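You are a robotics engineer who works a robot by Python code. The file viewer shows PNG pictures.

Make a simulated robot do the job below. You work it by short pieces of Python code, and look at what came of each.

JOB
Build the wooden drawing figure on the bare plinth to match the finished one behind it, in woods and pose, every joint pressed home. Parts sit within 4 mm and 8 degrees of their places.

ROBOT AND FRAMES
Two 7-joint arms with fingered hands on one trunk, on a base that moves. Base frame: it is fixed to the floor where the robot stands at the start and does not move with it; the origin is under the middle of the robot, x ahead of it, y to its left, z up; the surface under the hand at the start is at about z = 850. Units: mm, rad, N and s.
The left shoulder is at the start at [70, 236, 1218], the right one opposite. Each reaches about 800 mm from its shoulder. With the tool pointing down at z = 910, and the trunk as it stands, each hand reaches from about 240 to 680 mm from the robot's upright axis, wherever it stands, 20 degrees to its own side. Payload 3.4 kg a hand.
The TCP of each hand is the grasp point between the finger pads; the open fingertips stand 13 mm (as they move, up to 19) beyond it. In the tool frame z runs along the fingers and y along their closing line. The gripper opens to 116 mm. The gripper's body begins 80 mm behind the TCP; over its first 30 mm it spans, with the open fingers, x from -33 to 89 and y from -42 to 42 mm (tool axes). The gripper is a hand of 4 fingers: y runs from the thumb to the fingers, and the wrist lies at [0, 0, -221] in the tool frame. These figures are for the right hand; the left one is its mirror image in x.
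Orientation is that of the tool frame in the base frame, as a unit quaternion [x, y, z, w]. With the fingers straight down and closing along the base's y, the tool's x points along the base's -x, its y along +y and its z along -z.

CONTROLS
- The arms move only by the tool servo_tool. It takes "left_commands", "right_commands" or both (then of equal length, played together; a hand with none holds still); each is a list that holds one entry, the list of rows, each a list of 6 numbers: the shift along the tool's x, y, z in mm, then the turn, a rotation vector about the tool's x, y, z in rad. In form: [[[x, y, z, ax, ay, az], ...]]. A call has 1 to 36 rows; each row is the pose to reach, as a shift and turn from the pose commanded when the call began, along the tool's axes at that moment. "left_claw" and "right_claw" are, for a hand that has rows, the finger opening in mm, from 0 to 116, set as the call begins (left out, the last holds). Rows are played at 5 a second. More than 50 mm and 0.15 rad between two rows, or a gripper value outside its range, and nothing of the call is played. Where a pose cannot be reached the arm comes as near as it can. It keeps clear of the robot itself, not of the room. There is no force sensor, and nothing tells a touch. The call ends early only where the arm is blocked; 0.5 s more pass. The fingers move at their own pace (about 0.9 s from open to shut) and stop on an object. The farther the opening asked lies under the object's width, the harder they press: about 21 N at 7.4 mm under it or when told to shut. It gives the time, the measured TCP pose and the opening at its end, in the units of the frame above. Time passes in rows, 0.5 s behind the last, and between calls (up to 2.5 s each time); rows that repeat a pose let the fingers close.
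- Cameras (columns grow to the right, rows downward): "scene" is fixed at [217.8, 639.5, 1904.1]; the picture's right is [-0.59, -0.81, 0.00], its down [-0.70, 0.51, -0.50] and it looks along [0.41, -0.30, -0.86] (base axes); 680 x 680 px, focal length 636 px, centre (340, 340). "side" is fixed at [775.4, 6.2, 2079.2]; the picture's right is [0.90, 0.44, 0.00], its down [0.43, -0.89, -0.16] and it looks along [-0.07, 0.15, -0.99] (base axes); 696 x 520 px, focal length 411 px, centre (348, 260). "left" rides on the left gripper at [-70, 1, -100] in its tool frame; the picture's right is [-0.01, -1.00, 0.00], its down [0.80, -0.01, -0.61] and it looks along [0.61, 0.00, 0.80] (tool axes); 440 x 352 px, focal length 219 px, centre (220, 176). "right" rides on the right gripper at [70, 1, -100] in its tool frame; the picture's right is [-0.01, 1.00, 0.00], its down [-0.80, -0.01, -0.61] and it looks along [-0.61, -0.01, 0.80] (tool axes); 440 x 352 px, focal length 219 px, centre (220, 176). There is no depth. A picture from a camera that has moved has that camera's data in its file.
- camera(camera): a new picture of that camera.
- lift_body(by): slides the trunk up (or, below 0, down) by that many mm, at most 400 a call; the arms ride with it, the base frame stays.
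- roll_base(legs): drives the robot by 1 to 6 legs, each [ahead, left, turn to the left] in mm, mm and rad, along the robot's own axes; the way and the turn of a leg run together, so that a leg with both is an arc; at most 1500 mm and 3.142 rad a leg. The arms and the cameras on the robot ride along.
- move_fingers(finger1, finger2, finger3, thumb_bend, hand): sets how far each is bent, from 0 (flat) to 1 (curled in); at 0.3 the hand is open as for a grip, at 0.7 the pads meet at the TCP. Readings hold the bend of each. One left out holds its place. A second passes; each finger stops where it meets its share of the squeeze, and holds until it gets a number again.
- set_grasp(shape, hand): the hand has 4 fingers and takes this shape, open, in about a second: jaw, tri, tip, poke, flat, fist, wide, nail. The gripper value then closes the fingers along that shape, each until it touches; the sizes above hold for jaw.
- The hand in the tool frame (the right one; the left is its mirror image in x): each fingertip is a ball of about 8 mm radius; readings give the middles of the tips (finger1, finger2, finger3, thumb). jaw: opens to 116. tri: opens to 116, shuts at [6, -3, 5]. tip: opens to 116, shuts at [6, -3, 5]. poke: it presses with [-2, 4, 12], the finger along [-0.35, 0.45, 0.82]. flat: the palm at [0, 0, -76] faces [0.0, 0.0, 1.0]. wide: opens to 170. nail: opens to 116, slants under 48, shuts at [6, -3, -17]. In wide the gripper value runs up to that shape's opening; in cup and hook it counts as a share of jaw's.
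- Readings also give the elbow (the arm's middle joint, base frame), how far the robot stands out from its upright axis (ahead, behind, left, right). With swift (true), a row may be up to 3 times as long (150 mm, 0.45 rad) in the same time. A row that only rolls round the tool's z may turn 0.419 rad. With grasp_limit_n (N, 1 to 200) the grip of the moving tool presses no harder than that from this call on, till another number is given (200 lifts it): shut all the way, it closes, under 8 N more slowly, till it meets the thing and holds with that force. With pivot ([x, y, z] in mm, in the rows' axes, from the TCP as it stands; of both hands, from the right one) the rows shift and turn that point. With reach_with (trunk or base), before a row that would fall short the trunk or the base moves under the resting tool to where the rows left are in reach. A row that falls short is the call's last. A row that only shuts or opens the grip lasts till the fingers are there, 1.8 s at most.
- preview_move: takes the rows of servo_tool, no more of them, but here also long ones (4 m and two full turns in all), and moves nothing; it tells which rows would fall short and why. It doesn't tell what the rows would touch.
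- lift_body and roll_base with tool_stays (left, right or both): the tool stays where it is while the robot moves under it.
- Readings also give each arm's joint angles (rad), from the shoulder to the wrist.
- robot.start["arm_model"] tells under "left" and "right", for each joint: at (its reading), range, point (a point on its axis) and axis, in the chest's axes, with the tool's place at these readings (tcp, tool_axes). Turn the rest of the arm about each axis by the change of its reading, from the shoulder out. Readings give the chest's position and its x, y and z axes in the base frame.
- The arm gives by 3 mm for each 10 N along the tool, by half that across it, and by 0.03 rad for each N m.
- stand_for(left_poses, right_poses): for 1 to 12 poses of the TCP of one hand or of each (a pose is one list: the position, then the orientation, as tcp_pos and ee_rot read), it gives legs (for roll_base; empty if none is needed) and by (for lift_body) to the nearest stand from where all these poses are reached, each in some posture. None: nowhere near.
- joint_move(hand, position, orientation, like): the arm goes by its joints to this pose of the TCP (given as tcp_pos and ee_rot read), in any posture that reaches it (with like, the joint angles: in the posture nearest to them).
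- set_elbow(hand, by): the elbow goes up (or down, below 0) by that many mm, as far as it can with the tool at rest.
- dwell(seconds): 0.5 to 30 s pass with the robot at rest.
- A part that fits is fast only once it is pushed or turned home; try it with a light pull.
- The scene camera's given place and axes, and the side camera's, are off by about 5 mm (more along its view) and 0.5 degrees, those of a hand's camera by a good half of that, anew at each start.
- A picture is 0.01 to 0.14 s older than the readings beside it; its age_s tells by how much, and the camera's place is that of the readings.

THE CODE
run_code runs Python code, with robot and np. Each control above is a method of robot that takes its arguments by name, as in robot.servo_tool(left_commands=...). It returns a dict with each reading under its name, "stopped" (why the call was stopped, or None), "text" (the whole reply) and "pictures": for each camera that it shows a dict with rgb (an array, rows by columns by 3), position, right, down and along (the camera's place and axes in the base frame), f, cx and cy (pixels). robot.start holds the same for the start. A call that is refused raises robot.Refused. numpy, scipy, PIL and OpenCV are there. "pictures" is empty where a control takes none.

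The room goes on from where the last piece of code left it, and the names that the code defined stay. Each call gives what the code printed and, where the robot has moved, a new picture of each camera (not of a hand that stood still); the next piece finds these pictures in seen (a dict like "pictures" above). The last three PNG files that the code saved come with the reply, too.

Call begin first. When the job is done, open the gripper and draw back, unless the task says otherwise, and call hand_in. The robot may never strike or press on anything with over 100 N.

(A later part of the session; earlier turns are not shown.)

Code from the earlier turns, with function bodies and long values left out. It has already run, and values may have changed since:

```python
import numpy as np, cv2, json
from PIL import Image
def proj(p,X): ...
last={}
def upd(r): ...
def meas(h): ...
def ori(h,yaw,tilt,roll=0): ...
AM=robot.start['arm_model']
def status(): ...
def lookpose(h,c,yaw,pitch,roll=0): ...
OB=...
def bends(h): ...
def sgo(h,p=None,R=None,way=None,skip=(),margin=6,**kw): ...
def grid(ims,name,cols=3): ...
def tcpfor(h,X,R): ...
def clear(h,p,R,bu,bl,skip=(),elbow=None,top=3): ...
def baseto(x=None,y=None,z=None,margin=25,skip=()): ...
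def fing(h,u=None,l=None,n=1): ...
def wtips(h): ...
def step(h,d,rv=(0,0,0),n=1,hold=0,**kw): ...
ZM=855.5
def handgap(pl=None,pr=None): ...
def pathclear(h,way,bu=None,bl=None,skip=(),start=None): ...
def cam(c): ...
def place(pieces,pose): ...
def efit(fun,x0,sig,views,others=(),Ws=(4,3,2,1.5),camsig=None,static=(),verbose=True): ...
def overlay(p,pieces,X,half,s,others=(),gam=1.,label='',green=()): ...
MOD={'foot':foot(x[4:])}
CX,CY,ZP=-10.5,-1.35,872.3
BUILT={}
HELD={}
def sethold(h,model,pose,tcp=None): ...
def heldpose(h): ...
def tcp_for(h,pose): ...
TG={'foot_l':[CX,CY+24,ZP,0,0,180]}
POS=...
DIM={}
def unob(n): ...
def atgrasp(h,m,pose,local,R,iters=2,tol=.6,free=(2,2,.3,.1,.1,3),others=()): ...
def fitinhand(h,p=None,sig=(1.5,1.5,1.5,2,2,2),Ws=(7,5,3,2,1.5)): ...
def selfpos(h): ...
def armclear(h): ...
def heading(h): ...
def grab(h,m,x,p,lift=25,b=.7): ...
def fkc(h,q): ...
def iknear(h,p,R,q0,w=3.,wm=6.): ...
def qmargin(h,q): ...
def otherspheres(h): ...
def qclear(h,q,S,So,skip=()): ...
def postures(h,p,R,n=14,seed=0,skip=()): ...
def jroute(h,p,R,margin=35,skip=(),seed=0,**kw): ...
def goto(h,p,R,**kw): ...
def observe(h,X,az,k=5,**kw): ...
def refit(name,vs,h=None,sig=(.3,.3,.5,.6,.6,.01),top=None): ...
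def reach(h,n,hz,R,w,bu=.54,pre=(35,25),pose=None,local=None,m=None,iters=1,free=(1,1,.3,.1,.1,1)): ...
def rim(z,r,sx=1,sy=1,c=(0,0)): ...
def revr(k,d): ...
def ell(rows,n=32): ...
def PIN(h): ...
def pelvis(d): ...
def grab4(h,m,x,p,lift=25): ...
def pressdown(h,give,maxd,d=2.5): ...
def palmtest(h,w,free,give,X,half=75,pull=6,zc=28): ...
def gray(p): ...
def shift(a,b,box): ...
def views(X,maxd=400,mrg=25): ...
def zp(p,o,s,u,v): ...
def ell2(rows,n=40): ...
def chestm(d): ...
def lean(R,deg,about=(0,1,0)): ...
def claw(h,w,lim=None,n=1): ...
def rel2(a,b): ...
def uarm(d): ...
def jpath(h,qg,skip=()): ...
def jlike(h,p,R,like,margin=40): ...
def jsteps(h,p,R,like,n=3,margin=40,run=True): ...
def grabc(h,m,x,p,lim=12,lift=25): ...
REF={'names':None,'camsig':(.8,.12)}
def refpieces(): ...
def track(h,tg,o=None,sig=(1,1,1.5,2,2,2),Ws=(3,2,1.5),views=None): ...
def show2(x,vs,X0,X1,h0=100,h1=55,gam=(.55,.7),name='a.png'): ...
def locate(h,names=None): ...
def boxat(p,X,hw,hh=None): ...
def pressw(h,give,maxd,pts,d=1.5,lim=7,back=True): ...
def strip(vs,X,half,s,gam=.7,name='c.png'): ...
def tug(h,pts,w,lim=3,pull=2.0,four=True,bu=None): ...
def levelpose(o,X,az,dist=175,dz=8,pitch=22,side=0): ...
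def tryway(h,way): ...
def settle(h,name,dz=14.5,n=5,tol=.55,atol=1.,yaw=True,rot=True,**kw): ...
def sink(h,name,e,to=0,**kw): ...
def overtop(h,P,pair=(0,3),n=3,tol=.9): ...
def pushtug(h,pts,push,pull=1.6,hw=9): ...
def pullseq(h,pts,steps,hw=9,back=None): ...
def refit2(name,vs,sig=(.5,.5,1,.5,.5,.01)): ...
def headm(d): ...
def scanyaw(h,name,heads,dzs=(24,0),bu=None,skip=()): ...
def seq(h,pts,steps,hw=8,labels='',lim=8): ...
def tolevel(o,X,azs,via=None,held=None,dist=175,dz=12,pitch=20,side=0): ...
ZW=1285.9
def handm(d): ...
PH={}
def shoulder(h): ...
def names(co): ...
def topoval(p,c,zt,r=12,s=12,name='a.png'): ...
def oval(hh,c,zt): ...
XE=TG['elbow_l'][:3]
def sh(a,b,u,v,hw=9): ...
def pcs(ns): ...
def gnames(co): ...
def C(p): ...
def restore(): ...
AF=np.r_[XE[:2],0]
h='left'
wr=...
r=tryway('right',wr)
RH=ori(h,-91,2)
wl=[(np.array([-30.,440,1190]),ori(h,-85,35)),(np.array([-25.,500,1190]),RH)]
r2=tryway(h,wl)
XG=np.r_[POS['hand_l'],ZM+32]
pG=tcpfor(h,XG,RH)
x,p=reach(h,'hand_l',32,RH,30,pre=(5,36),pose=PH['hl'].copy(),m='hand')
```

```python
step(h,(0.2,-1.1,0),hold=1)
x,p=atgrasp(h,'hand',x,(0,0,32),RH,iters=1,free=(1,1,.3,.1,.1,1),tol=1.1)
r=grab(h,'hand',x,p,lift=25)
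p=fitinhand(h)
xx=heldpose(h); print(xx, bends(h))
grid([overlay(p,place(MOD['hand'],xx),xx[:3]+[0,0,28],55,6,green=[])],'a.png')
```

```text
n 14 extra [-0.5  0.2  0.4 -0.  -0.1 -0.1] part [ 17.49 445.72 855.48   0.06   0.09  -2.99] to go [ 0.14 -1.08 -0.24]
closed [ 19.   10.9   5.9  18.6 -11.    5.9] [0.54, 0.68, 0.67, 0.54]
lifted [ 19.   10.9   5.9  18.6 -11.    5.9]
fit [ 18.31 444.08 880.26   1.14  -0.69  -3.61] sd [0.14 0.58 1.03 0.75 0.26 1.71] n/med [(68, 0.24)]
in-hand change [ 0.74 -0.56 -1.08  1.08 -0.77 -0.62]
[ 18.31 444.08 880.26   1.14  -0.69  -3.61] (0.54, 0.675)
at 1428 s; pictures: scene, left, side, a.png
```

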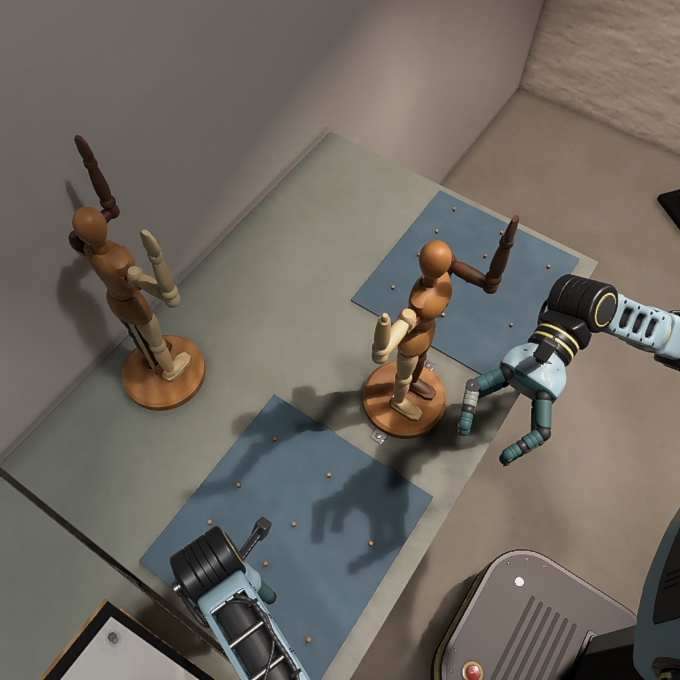

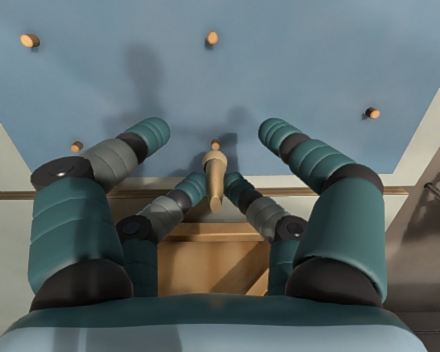

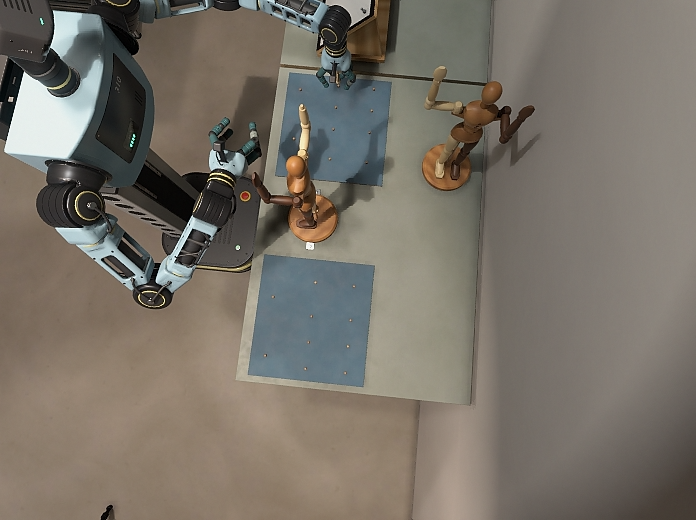

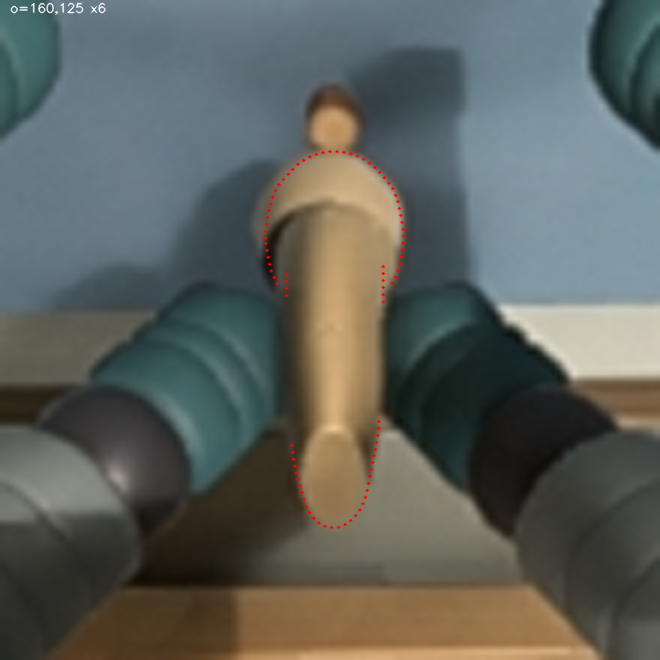

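```python
unob('hand_l'); xx[5]=heading(h)+90-.5; xx[4]=0; sethold(h,'hand',xx,p['tcp'])
sgo(h,way=[(meas(h)[0]+[0,-10,40],RH),(np.array([0.,350,1100]),RH)],margin=15)
baseto(z=1425,margin=25)
pg,Rg=tcp_for(h,TG['hand_l']+[0,0,24,0,0,0]); pg0=tcp_for(h,TG['hand_l'])
way=[(pg+[0,150,30],Rg),(pg+[0,0,25],Rg),(pg,Rg)]
r=tryway(h,way); print(pg,pathclear(h,way),r); assert r=='ok'
sgo(h,way=way,margin=20,hold=1)
status()
X=TG['hand_l'][:3]+[0,0,5]
upd(robot.set_grasp(shape='jaw',hand='right'))
for az in(-20,-10,0,10,20):
    pO,RO=levelpose('right',X,az,dz=12,pitch=20,dist=175); hd=RO[:,2]*[1,1,0]
    w=[(np.array([-150.,170,1290]),lookpose('right',np.zeros(3),45,35)[1]),(pO-hd*30+[0,20,0],RO),(pO,RO)]
    print(az,pO.round(),round(handgap(pl=pg0,pr=(pO,RO))),pathclear('right',w)[:2],tryway('right',w))
```

```text
[ -12.14  103.88 1350.17] [(36.5, 'other'), (40.4, 'B_fore_l_peg'), (47.2, 'B_fore_l')] ok
base [-542.92  110.88] -0.1 chest z 1423.7
left [ -13.92  104.14 1353.4 ] q [1.836, 0.096, -1.473, 1.026, 1.768, -1.759, 0.922] elbow [-212.  342. 1497.] w 47.3
right [-174.64  118.69 1334.8 ] q [0.333, 0.562, -0.353, 2.323, 1.569, -1.127, 1.037] elbow [-370. -268. 1207.] w 48.2
-20 [ -65.  141. 1266.] 41 [(32.2, 'other'), (61.8, 'B_uarm_l')] ok
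-10 [ -68.  131. 1266.] 38 [(32.2, 'other'), (54.8, 'B_uarm_l')] ok
0 [ -69.  121. 1266.] 38 [(32.2, 'other'), (46.8, 'B_uarm_l')] ok
10 [ -69.  111. 1266.] 39 [(32.2, 'other'), (33.9, 'B_head')] ok
20 [ -66.  101. 1266.] 43 [(22.8, 'B_head'), (29.4, 'B_chest_a')] ok
at 1437 s; pictures: scene, right, left, side
```

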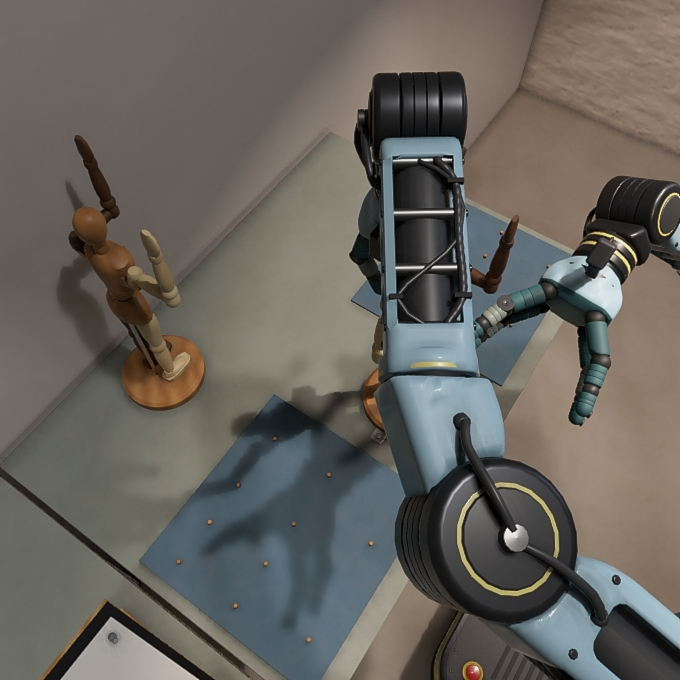

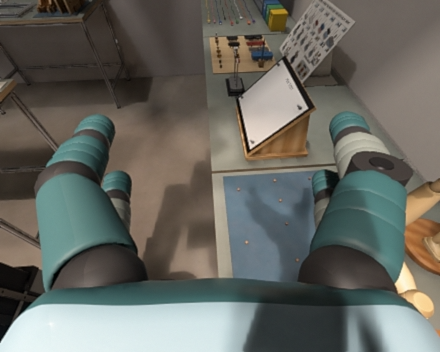

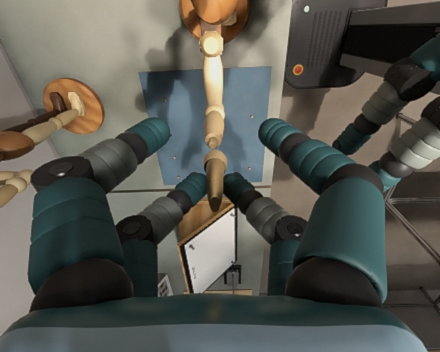

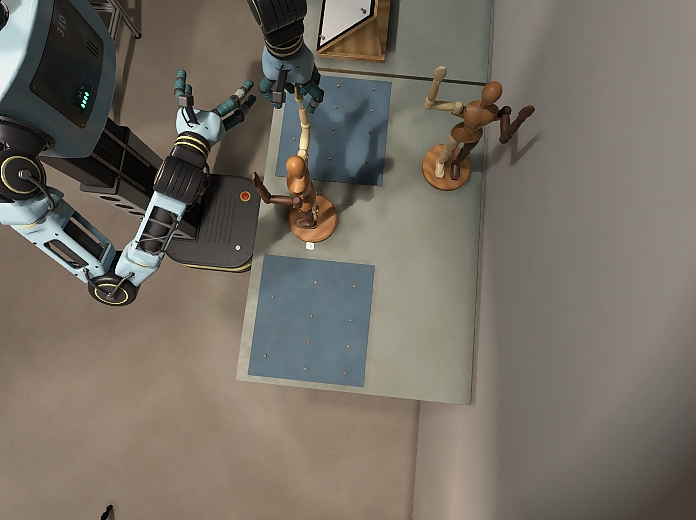

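```python
az=-10
pO,RO=levelpose('right',X,az,dz=12,pitch=20,dist=175); hd=RO[:,2]*[1,1,0]
w=[(np.array([-150.,170,1290]),lookpose('right',np.zeros(3),45,35)[1]),(pO-hd*30+[0,20,0],RO),(pO,RO)]
sgo('right',way=w,margin=20,hold=1); status()
BUILT['fore_l']=('fore',np.array([XE[0],XE[1]+.3,1227.9,0.3,0,0])); TG['hand_l']=np.array([XE[0],XE[1],ZW+.3,0,0,0])
REF['names']=['chest','uarm_l','elbow_l','fore_l','neck','head']
x,e,vs=track(h,TG['hand_l'],Ws=(5,3,2,1.5),sig=(1,1,1,1.5,1,.3)); print(e,REF['off'])
show2(x,vs,X,X+[0,0,15])
```

```text
base [-542.92  110.88] -0.1 chest z 1424.1
left [ -15.31  106.46 1353.9 ] q [1.838, 0.096, -1.471, 1.028, 1.77, -1.761, 0.923] elbow [-212.  342. 1497.] w 47.3
right [ -69.12  132.   1265.6 ] q [0.637, 0.134, -1.501, 1.733, 1.901, 1.682, -0.103] elbow [-311. -136. 1207.] w 116.1
[-2.57  2.6  27.48 -0.63 -0.32 -0.5 ] [ 1.14  0.59 -3.69]
at 1443 s; pictures: scene, right, side, a.png
```

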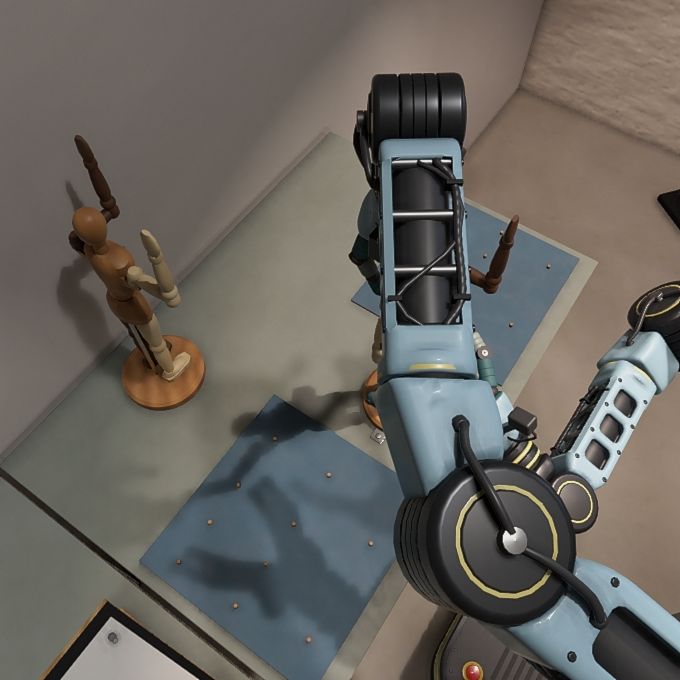

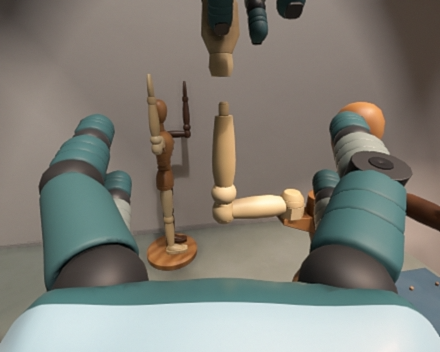

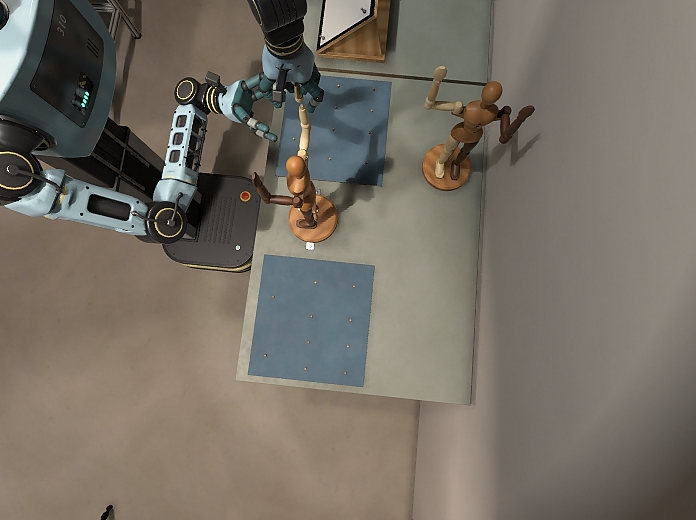

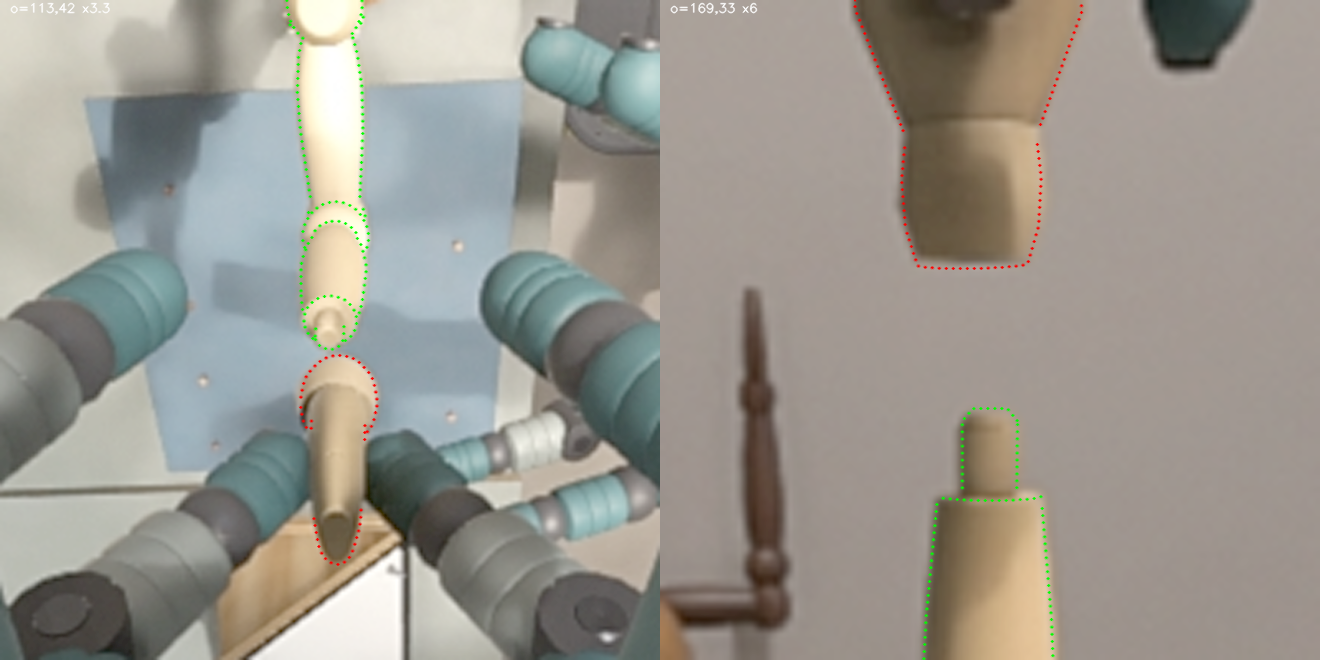

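```python
KH=dict(sig=(1,1,1,.7,.5,.1))
x,e,vs,ok=settle(h,'hand_l',dz=14,yaw=False,atol=1.0,**KH); print(ok)
if ok: x,e,vs=sink(h,'hand_l',e,to=0,**KH)
show2(x,vs,X,X+[0,0,15])
```

```text
align [-2.57  2.58 27.58 -0.66 -0.37 -0.51] [ 1.13  0.59 -3.64]
align [ 0.26 -1.65 14.06 -0.38 -0.41 -0.52] [ 0.95  1.05 -4.93]
align [-0.5  -0.93 14.24 -0.37 -0.74 -0.61] [ 0.82  1.18 -2.9 ]
align [ 0.57  0.23 13.7  -0.31 -0.28 -0.47] [ 1.36  0.94 -3.76]
align [-0.38  0.41 13.76 -0.51 -0.21 -0.47] [ 0.44 -0.13 -5.08]
True
cmd 11.8 [ 0.53  0.21 12.8  -0.43 -0.38 -0.47]
cmd 9.8 [-0.01 -0.47  9.93 -0.67 -0.38 -0.47]
cmd 7.8 [-0.06  0.77  8.13 -0.51 -0.36 -0.48]
cmd 5.8 [-0.14 -0.33  5.83 -0.38 -0.08 -0.48]
cmd 3.8 [-0.54 -0.46  2.17 -0.39  0.44 -0.48]
cmd 1.8 [-0.38  0.02  0.85 -0.26  0.69 -0.49]
cmd -0.0 [-0.74  0.11 -1.57  0.19  0.65 -0.48]
at 1451 s; pictures: scene, left, side, a.png
```

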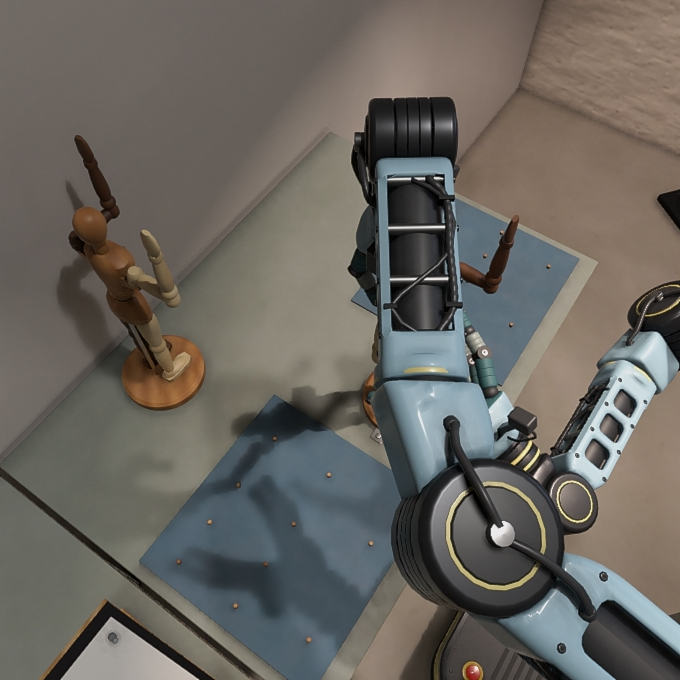

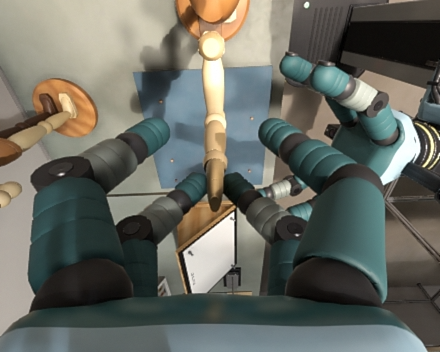

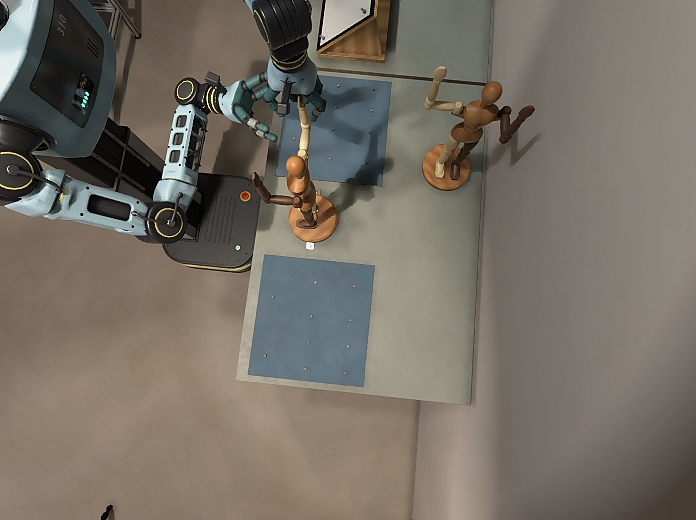

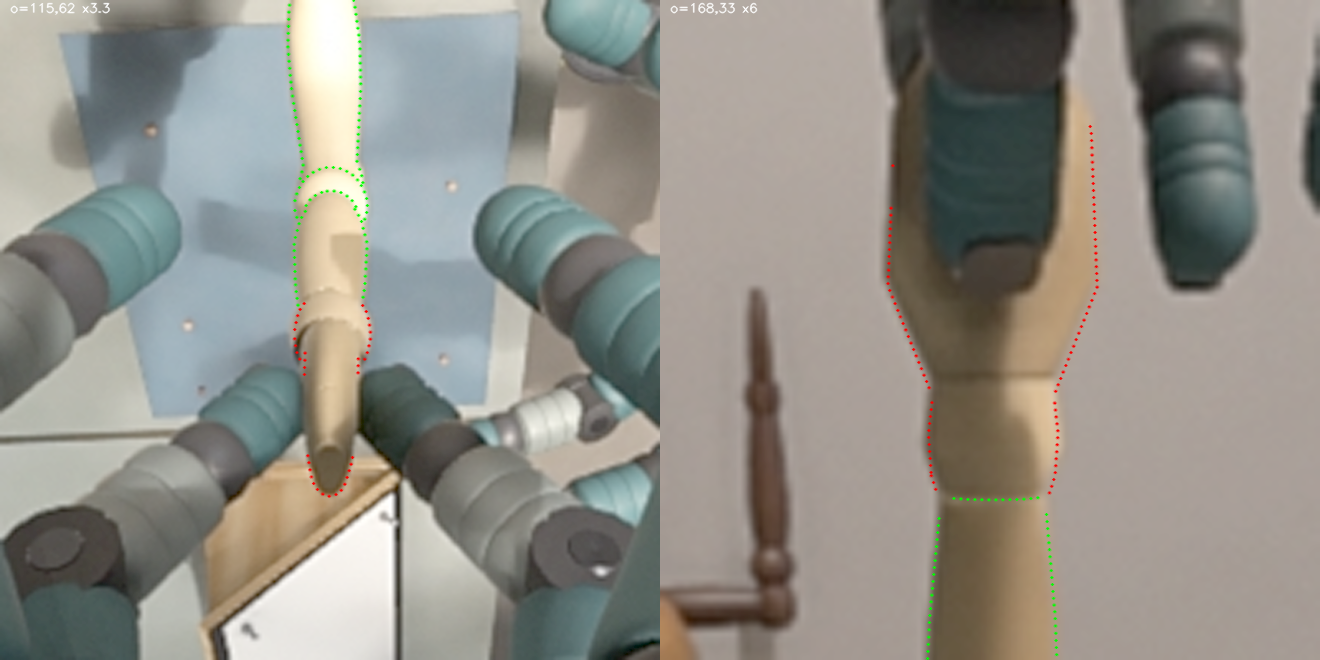

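```python
t=wtips(h)[1:3]
pts=[AF+[0,0,ZW+14],AF+[0,0,1220],t[np.argmin(t[:,0])]+[-6,0,-6],np.array([CX,CY+55,1210.])]
out,c=seq(h,pts,[-1.5,-1.5,-1.5,-.8,2.5,1.8,1.5],hw=9,labels='paddle neck | elbow ball | fingertip | shoulder')
c0=proj(C(out[0]),[AF+[0,0,ZW+15]])[0].astype(int)
W=[cv2.resize(q['rgb'][c0[1]-40:c0[1]+40,c0[0]-25:c0[0]+25],None,fx=7,fy=7,interpolation=cv2.INTER_CUBIC) for q in(out[0],out[4],out[-1])]
Image.fromarray((255*(np.hstack(W)/255)**.8).astype(np.uint8)).save('a.png')
```

```text
paddle neck | elbow ball | fingertip | shoulder
 -1.5 tcp  -1.3 ( 0.15  1.08 1.00) ( 0.04  0.26 0.99) ( 0.19  1.36 0.99) (-0.22  0.12 0.99)
 -3.0 tcp  -1.7 (-0.53  1.06 0.99) (-0.13  0.35 0.99) (-0.79  2.03 0.99) (-0.46  0.21 0.98)
 -4.5 tcp  -1.3 (-0.16  1.58 0.99) (-0.15  0.37 0.99) (-0.23  2.09 0.99) (-0.55 -0.16 0.98)
 -5.3 tcp  -5.1 ( 0.95  7.03 0.96) ( 0.07  0.29 0.99) (-0.31  5.74 0.96) (-0.14  0.10 1.00)
 -2.8 tcp  -4.4 ( 1.15  4.22 0.96) ( 0.13 -0.18 0.99) ( 0.15  4.28 0.97) ( 0.16 -0.12 1.00)
 -1.0 tcp  -2.3 ( 0.13  0.42 0.98) (-0.13 -0.12 1.00) (-0.28  0.65 0.97) ( 0.05 -0.08 1.00)
  0.5 tcp  -1.7 (-0.51 -0.38 0.99) (-0.06 -0.29 0.99) (-1.00 -0.31 0.98) ( 0.17 -0.17 1.00)
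at 1456 s; pictures: scene, side, a.png
```

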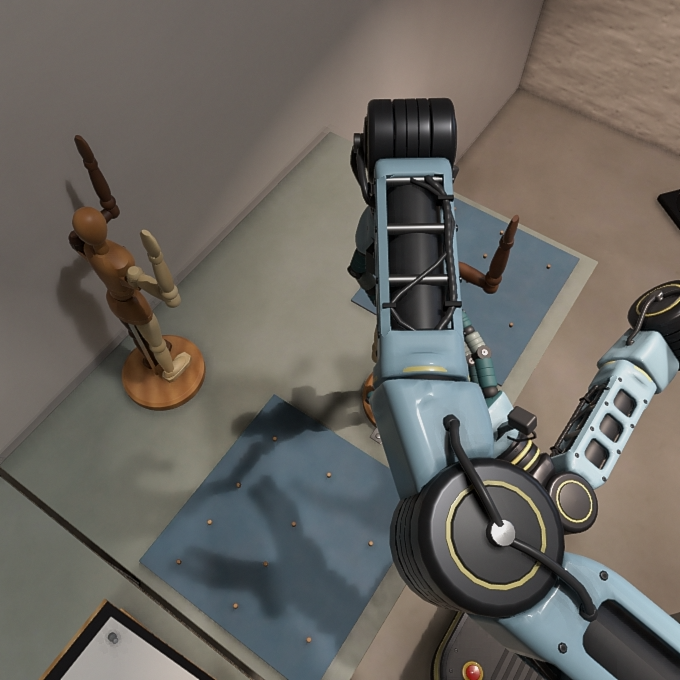

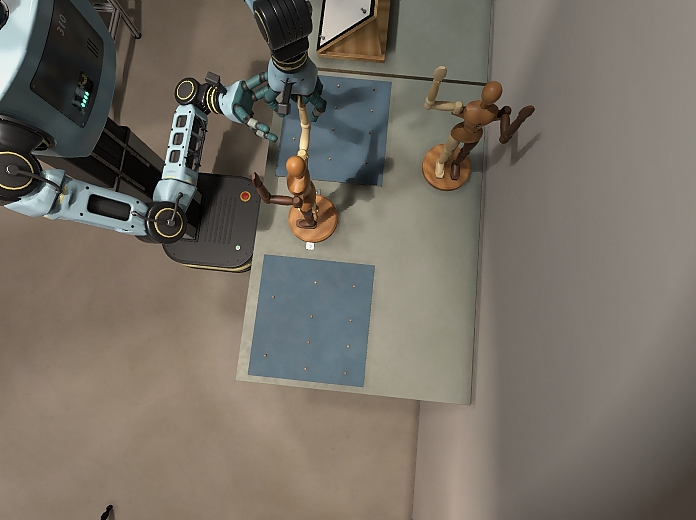

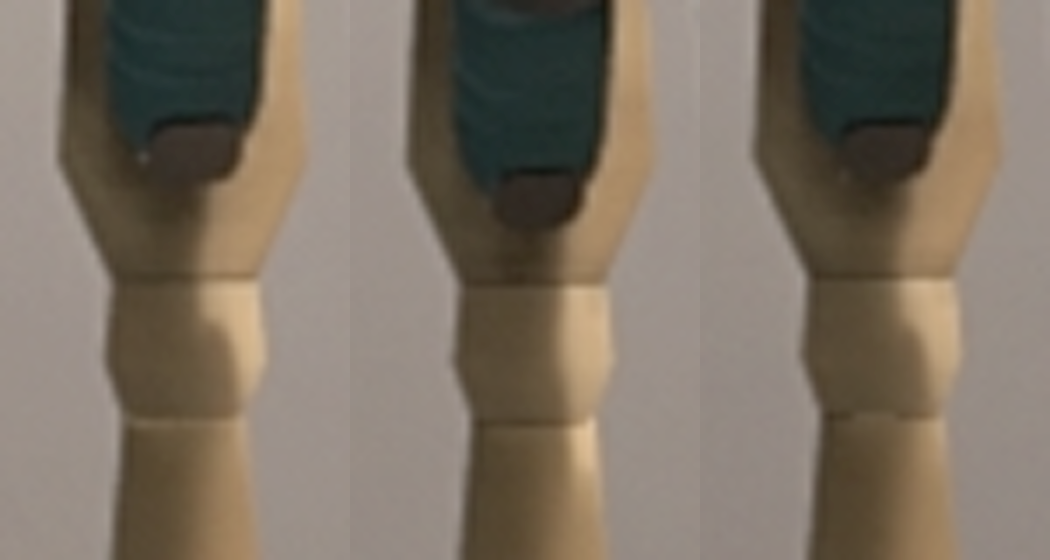

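```python
step(h,(0,0,-1.5),hold=1)
fing(h,l=.56)
HELD.pop(h,None); BUILT['hand_l']=('hand',TG['hand_l'].copy())
OB.pop('B_fore_l_peg',None); OB['B_hand_l']=(AF+[0,0,ZW+8],AF+[0,0,ZW+42],13)
step(h,(0,14,30),n=3,hold=1)
def ovalyaw(hh,c,zt,s=12,r=12):
    ims=[]
    for i in range(3):
        q=C(cam(hh)); ims.append(topoval(q,c,zt)[0].astype(float))
    return np.mean(ims,0).astype(np.uint8)
im=ovalyaw(h,AF[:2],ZW+52.9); Image.fromarray((255*(im/255)**.7).astype(np.uint8)).resize((576,576)).save('b.png')
st,rest=refpieces(); vs=[cam('right'),cam('left')]
for p in vs: p['extra']=np.zeros(6)
efit(lambda x:[],[0],[1],vs,others=rest,static=st,camsig=REF['camsig'],Ws=(6,4,2.5,1.5),verbose=False)
x=efit(lambda x:place(MOD['hand'],x),TG['hand_l'],(1,1,1,3,3,3),vs,others=st,Ws=(4,2.5,1.5)); print(x-TG['hand_l'])
grid([overlay(vs[0],place(MOD['hand'],x),AF+[0,0,1300],60,5,green=[]),overlay(vs[1],place(MOD['hand'],x),AF+[0,0,1315],60,5,green=[])],'a.png')
```

```text
fit [ -11.14  120.23 1285.78   -0.09    0.75   -1.99] sd [0.16 0.16 0.13 0.29 0.27 1.56] n/med [(115, 0.2), (78, 0.44)]
[-0.54  0.18 -0.42 -0.09  0.75 -1.99]
at 1459 s; pictures: scene, left, side, b.png, a.png
```

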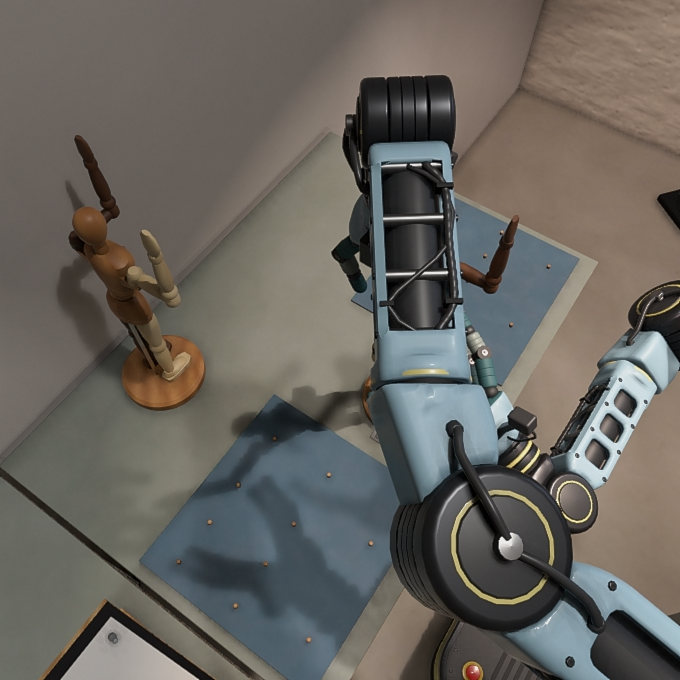

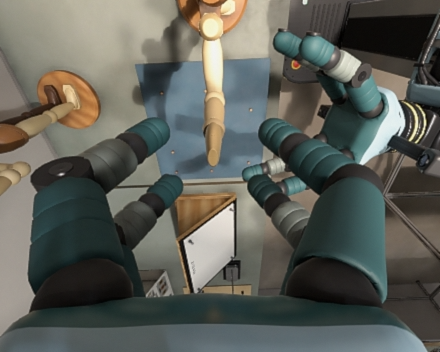

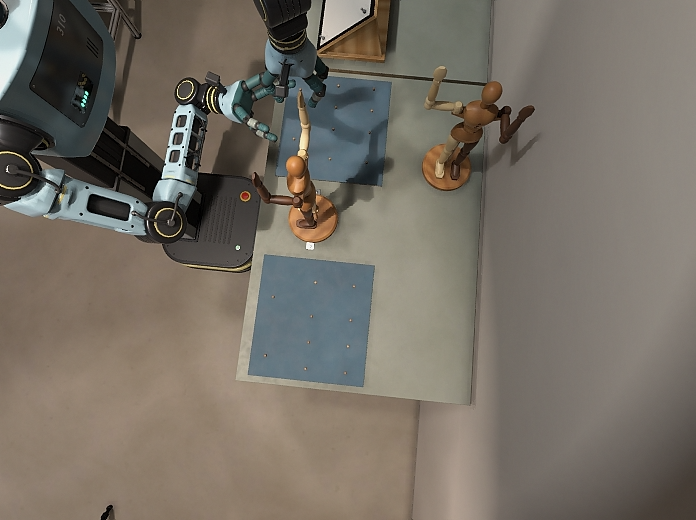

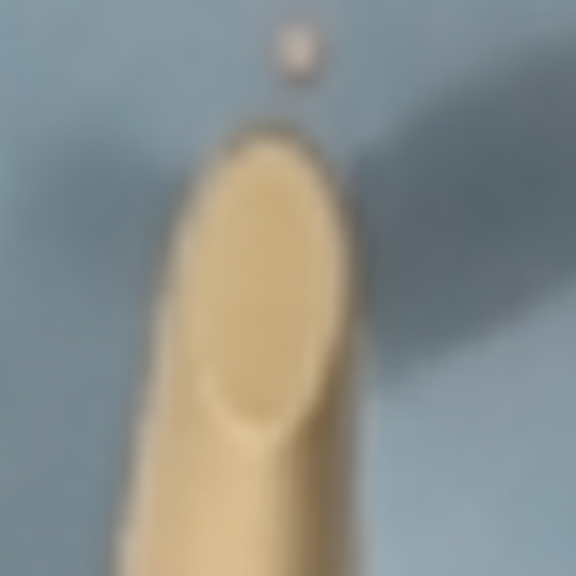

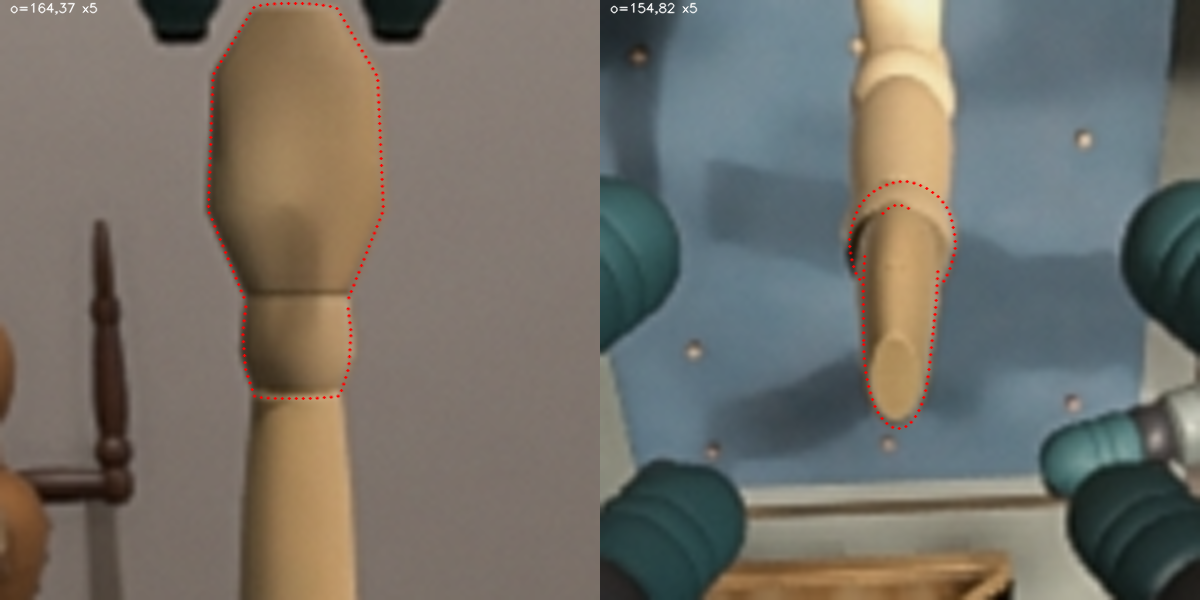

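```python
BUILT['hand_l']=('hand',TG['hand_l']+[-.3,.1,-.2,0,0,-2])
print(OB['B_head'],OB['rod'],BUILT['head'],DIM['head'])
for hh in('right','left'):
  for hd_ in(30,45,60,75,90,-90,-60,-45):
    R=ori(hh,hd_,0); print(hh,hd_,clear(hh,np.array([CX,CY,1212.]),R,.3,.3,skip=('B_head',),top=3))
```

```text
((-10.5, -1.35, np.float64(1261.8609503083048)), (-10.5, -1.35, np.float64(1274.8609503083048)), 20.5) ((3.5, -1.35, 872), (3.5, -1.35, 1084), 3.5) ('head', array([ -10.6 ,   -1.35, 1239.86,    0.  ,    0.  ,    0.  ])) [ 7.17 13.89 18.49 20.26 18.49 12.95  4.86 55.09  3.8   9.8 ]
right 30 [(-3.4, 'B_uarm_l'), (-0.0, 'B_uarm_d'), (9.6, 'B_brk')]
right 45 [(13.0, 'B_uarm_l'), (13.4, 'B_hand_d'), (13.4, 'B_uarm_d')]
right 60 [(18.0, 'B_hand_d'), (23.2, 'B_chest_a'), (27.7, 'B_uarm_d')]
right 75 [(21.7, 'B_hand_l'), (25.3, 'B_chest_a'), (26.7, 'B_hand_d')]
right 90 [(15.4, 'B_hand_l'), (15.5, 'B_fore_d'), (16.2, 'B_uarm_d')]
right -90 [(15.5, 'B_fore_d'), (16.2, 'B_uarm_d'), (16.5, 'B_elbow_d')]
right -60 [(-13.1, 'B_uarm_d'), (0.2, 'B_elbow_d'), (0.7, 'B_fore_d')]
right -45 [(-14.1, 'B_uarm_d'), (3.7, 'B_elbow_d'), (4.0, 'B_fore_d')]
left 30 [(-3.4, 'B_uarm_l'), (-0.0, 'B_uarm_d'), (9.6, 'B_brk')]
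left 45 [(13.0, 'B_uarm_l'), (13.4, 'B_hand_d'), (13.4, 'B_uarm_d')]
left 60 [(18.0, 'B_hand_d'), (23.2, 'B_chest_a'), (27.7, 'B_uarm_d')]
left 75 [(21.7, 'B_hand_l'), (25.3, 'B_chest_a'), (26.7, 'B_hand_d')]
left 90 [(15.4, 'B_hand_l'), (15.5, 'B_fore_d'), (16.2, 'B_uarm_d')]
left -90 [(15.5, 'B_fore_d'), (16.2, 'B_uarm_d'), (16.5, 'B_elbow_d')]
left -60 [(-13.1, 'B_uarm_d'), (0.2, 'B_elbow_d'), (0.7, 'B_fore_d')]
left -45 [(-14.1, 'B_uarm_d'), (3.7, 'B_elbow_d'), (4.0, 'B_fore_d')]
at 1459 s; pictures: none, as the robot has not moved
```

```python
pO,RO=meas('right'); hd=RO[:,2]*[1,1,0]
wr=[(pO-hd*30+[0,20,0],RO),(np.array([-150.,170,1290]),lookpose('right',np.zeros(3),45,35)[1]),(np.array([-190.,100,1320]),ori('right',86,75))]
r=tryway('right',wr); print(pathclear('right',wr),r); assert r=='ok'
sgo('right',way=wr,margin=20)
wl=[(meas('left')[0]+[0,40,20],meas('left')[1]),(np.array([-10.,300,1370]),ori('left',-85,15)),(np.array([-60.,340,1270]),ori('left',-65,60)),(np.array([-90.,330,1230]),lookpose('left',np.zeros(3),-55,35)[1])]
r=tryway('left',wl); print(pathclear('left',wl),r); assert r=='ok'
sgo('left',way=wl,margin=20)
wr=[(np.array([-190.,-60,1340]),ori('right',90,65))]
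r=tryway('right',wr); print(pathclear('right',wr),r)
if r=='ok': sgo('right',way=wr,margin=20)
upd(robot.set_grasp(shape='jaw',hand='left'))
status(); print(armclear('left'),armclear('right'))
XN=np.array([CX,CY,1239.9])
for az in(-30,-40):
  for dist in(200,220):
    pO,RO=levelpose('left',XN,az,dz=0,pitch=20,dist=dist); hd=RO[:,2]*[1,1,0]
    w=[(pO-hd*50+[-10,60,0],RO),(pO,RO)]
    print(az,dist,pO.round(),round(handgap(pr=(np.array([CX,CY,1212.]),ori('right',70,0)),pl=(pO,RO))),pathclear('left',w)[:2],tryway('left',w))
```

```text
[(50.7, 'other'), (58.8, 'B_uarm_l'), (63.4, 'B_chest_a')] ok
[(18.2, 'B_hand_l'), (57.7, 'other'), (58.7, 'B_fore_l')] left hand would fall short: row 11 (row 11: joint 5 at its end (1 is at the shoulder); short by 16.0 mm and 0.192 rad; another posture of the arm reaches the la
Traceback (most recent call last):
  File "code281", line 6, in <module>
    r=tryway('left',wl); print(pathclear('left',wl),r); assert r=='ok'
                                                               ^^^^^^^
AssertionError
at 1465 s; pictures: scene, right, side
```

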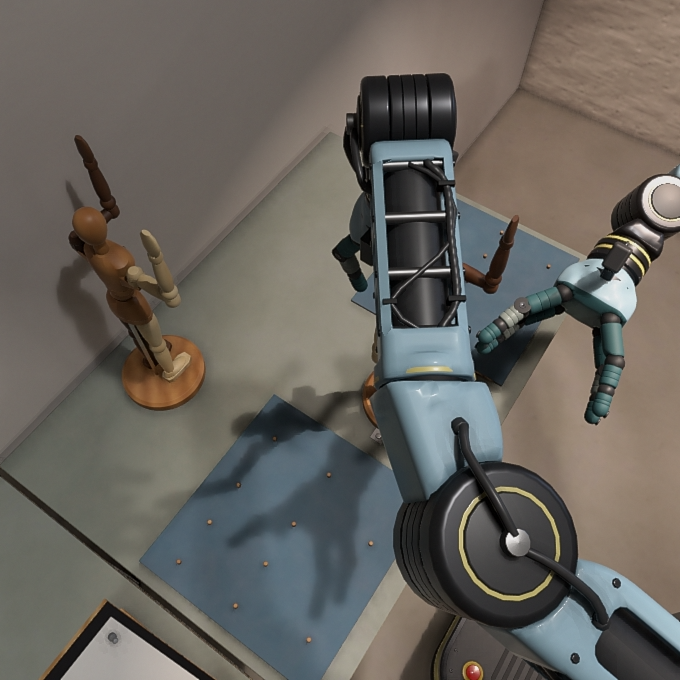

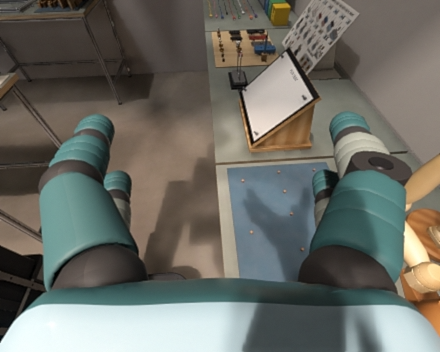

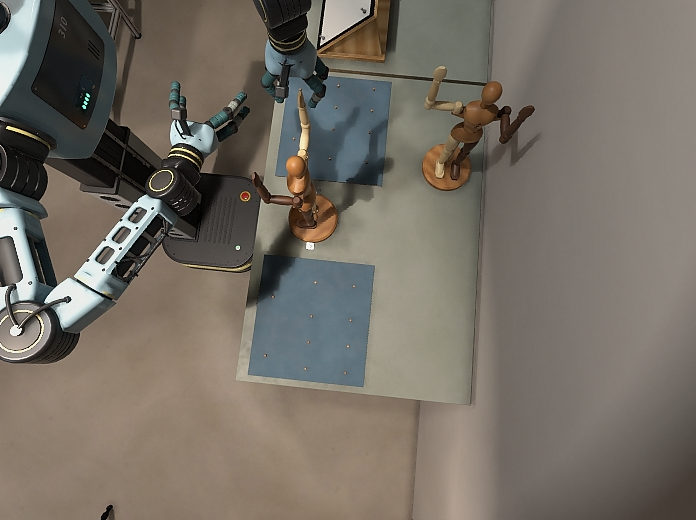

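```python
wl=[(meas('left')[0]+[0,0,22],meas('left')[1]),(meas('left')[0]+[0,50,25],meas('left')[1]),(np.array([-10.,300,1370]),ori('left',-85,15)),(np.array([-20.,330,1220]),ori('left',-70,35))]
r=tryway('left',wl); print(pathclear('left',wl),r); assert r=='ok'
sgo('left',way=wl,margin=15)
wr=[(np.array([-190.,-60,1340]),ori('right',90,65))]
r=tryway('right',wr); print(pathclear('right',wr),r)
if r=='ok': sgo('right',way=wr,margin=20)
upd(robot.set_elbow(hand='left',by=-120))
upd(robot.set_grasp(shape='jaw',hand='left'))
status(); print(armclear('left'),armclear('right'))
XN=np.array([CX,CY,1239.9]); WAYS={}
for az in(-30,-40):
  for dist in(200,220):
    pO,RO=levelpose('left',XN,az,dz=0,pitch=20,dist=dist); hd=RO[:,2]*[1,1,0]
    w=[(np.array([-80.,310,1200]),lookpose('left',np.zeros(3),-50,40)[1]),(pO-hd*30+[-10,70,0],RO),(pO,RO)]; WAYS[az,dist]=w
    print(az,dist,pO.round(),round(handgap(pr=(np.array([CX,CY,1212.]),ori('right',70,0)),pl=(pO,RO))),pathclear('left',w)[:2],tryway('left',w))
```

```text
[(17.9, 'B_hand_l'), (58.8, 'other'), (60.4, 'B_fore_l')] ok
[(26.3, 'B_hand_d'), (43.4, 'B_fore_d'), (89.2, 'B_elbow_d')] ok
base [-542.92  110.88] -0.1 chest z 1424.7
left [ -21.42  330.03 1222.3 ] q [0.656, 0.801, -0.365, 1.709, 1.424, -1.583, 0.845] elbow [-334.  534. 1285.] w 115.9
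right [-190.72  -59.99 1339.6 ] q [1.789, 1.646, -1.752, 2.217, 2.627, -1.07, 0.304] elbow [-462. -408. 1422.] w 116.1
[(163.3, 'B_elbow_l'), (164.1, 'B_uarm_l'), (164.7, 'B_fore_l')] [(27.6, 'B_hand_d'), (44.8, 'B_fore_d'), (90.8, 'B_elbow_d')]
-30 200 [ -83.   40. 1203.] 26 [(15.2, 'B_uarm_l'), (27.3, 'B_elbow_l')] left hand would fall short: row 11 (row 11: the arm would meet the robot's body; short by 22.0 mm and 0.0 rad; another posture of the arm reaches the last pose;
-30 220 [-101.   50. 1203.] 36 [(31.2, 'B_uarm_l'), (40.3, 'B_elbow_l')] left hand would fall short: row 11 (row 11: the arm would meet the robot's body; short by 10.0 mm and 0.0 rad; another posture of the arm reaches the last pose;
-40 200 [ -75.   52. 1203.] 21 [(1.9, 'B_uarm_l'), (8.7, 'B_elbow_l')] ok
-40 220 [ -91.   65. 1203.] 34 [(14.2, 'B_uarm_l'), (19.5, 'B_elbow_l')] ok
at 1472 s; pictures: scene, right, left, side
```

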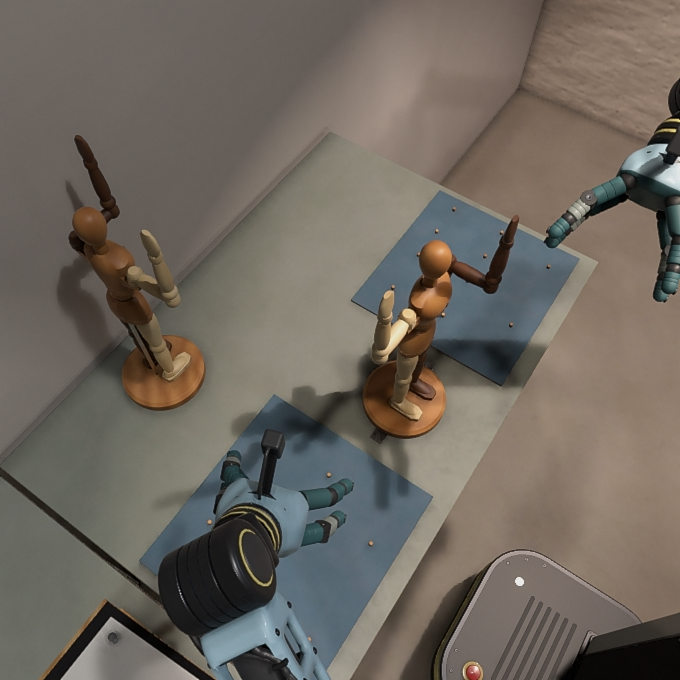

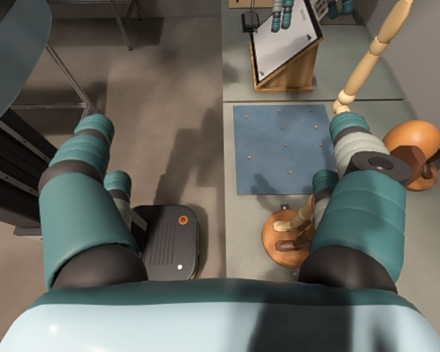

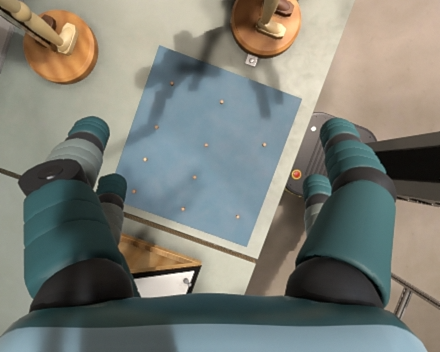

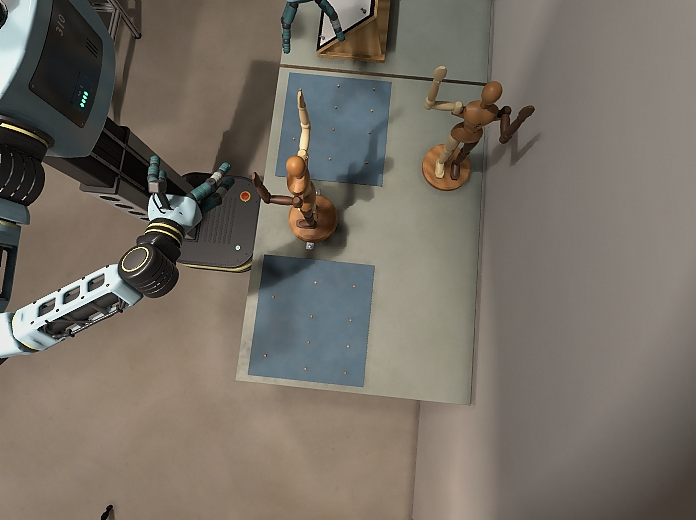

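```python
pO,RO=levelpose('left',XN,-38,dz=0,pitch=20,dist=238); hd=RO[:,2]*[1,1,0]
w=[(np.array([-90.,310,1200]),lookpose('left',np.zeros(3),-50,40)[1]),(pO-hd*10+[-15,90,0],RO),(pO,RO)]
r=tryway('left',w); print(pO,pathclear('left',w),r); assert r=='ok'
sgo('left',way=w,margin=20,hold=1)
h='right'; RV=ori(h,70,0)
wr=[(np.array([-200.,-30,1350]),ori(h,85,40)),(np.array([-150.,40,1350]),ori(h,72,8)),(np.array([CX,CY,1345]),RV)]
print(pathclear(h,wr),tryway(h,wr))
print(pathclear(h,[(np.array([CX,CY,1225]),RV)],start=(np.array([CX,CY,1345]),RV)),tryway(h,wr+[(np.array([CX,CY,1190]),RV)]))
def avg(name,n=4):
    ps=[cam(name) for i in range(n)]; q=dict(ps[-1]); q['rgb']=np.mean([a['rgb'] for a in ps],0).round().astype(np.uint8); return q
before=avg('left'); status()
Image.fromarray((255*(cv2.resize(before['rgb'][20:260,110:330],None,fx=5,fy=5,interpolation=cv2.INTER_CUBIC)/255)**.8).astype(np.uint8)).save('a.png')
```

```text
[-107.02   72.79 1202.8 ] [(30.7, 'B_uarm_l'), (37.6, 'B_elbow_l'), (40.1, 'B_fore_l')] ok
[(28.7, 'B_hand_d'), (41.1, 'B_head'), (45.4, 'B_fore_d')] ok
[(4.6, 'B_head'), (26.8, 'B_hand_l'), (28.3, 'B_chest_a')] ok
base [-542.92  110.88] -0.1 chest z 1424.0
left [-105.44   72.86 1201.9 ] q [-0.429, -0.138, -0.361, 1.922, 2.032, -0.49, -0.674] elbow [-561.  295. 1168.] w 115.0
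right [-190.95  -61.5  1338.2 ] q [1.789, 1.639, -1.752, 2.213, 2.628, -1.07, 0.307] elbow [-463. -403. 1418.] w 116.1
at 1477 s; pictures: scene, left, side, a.png
```

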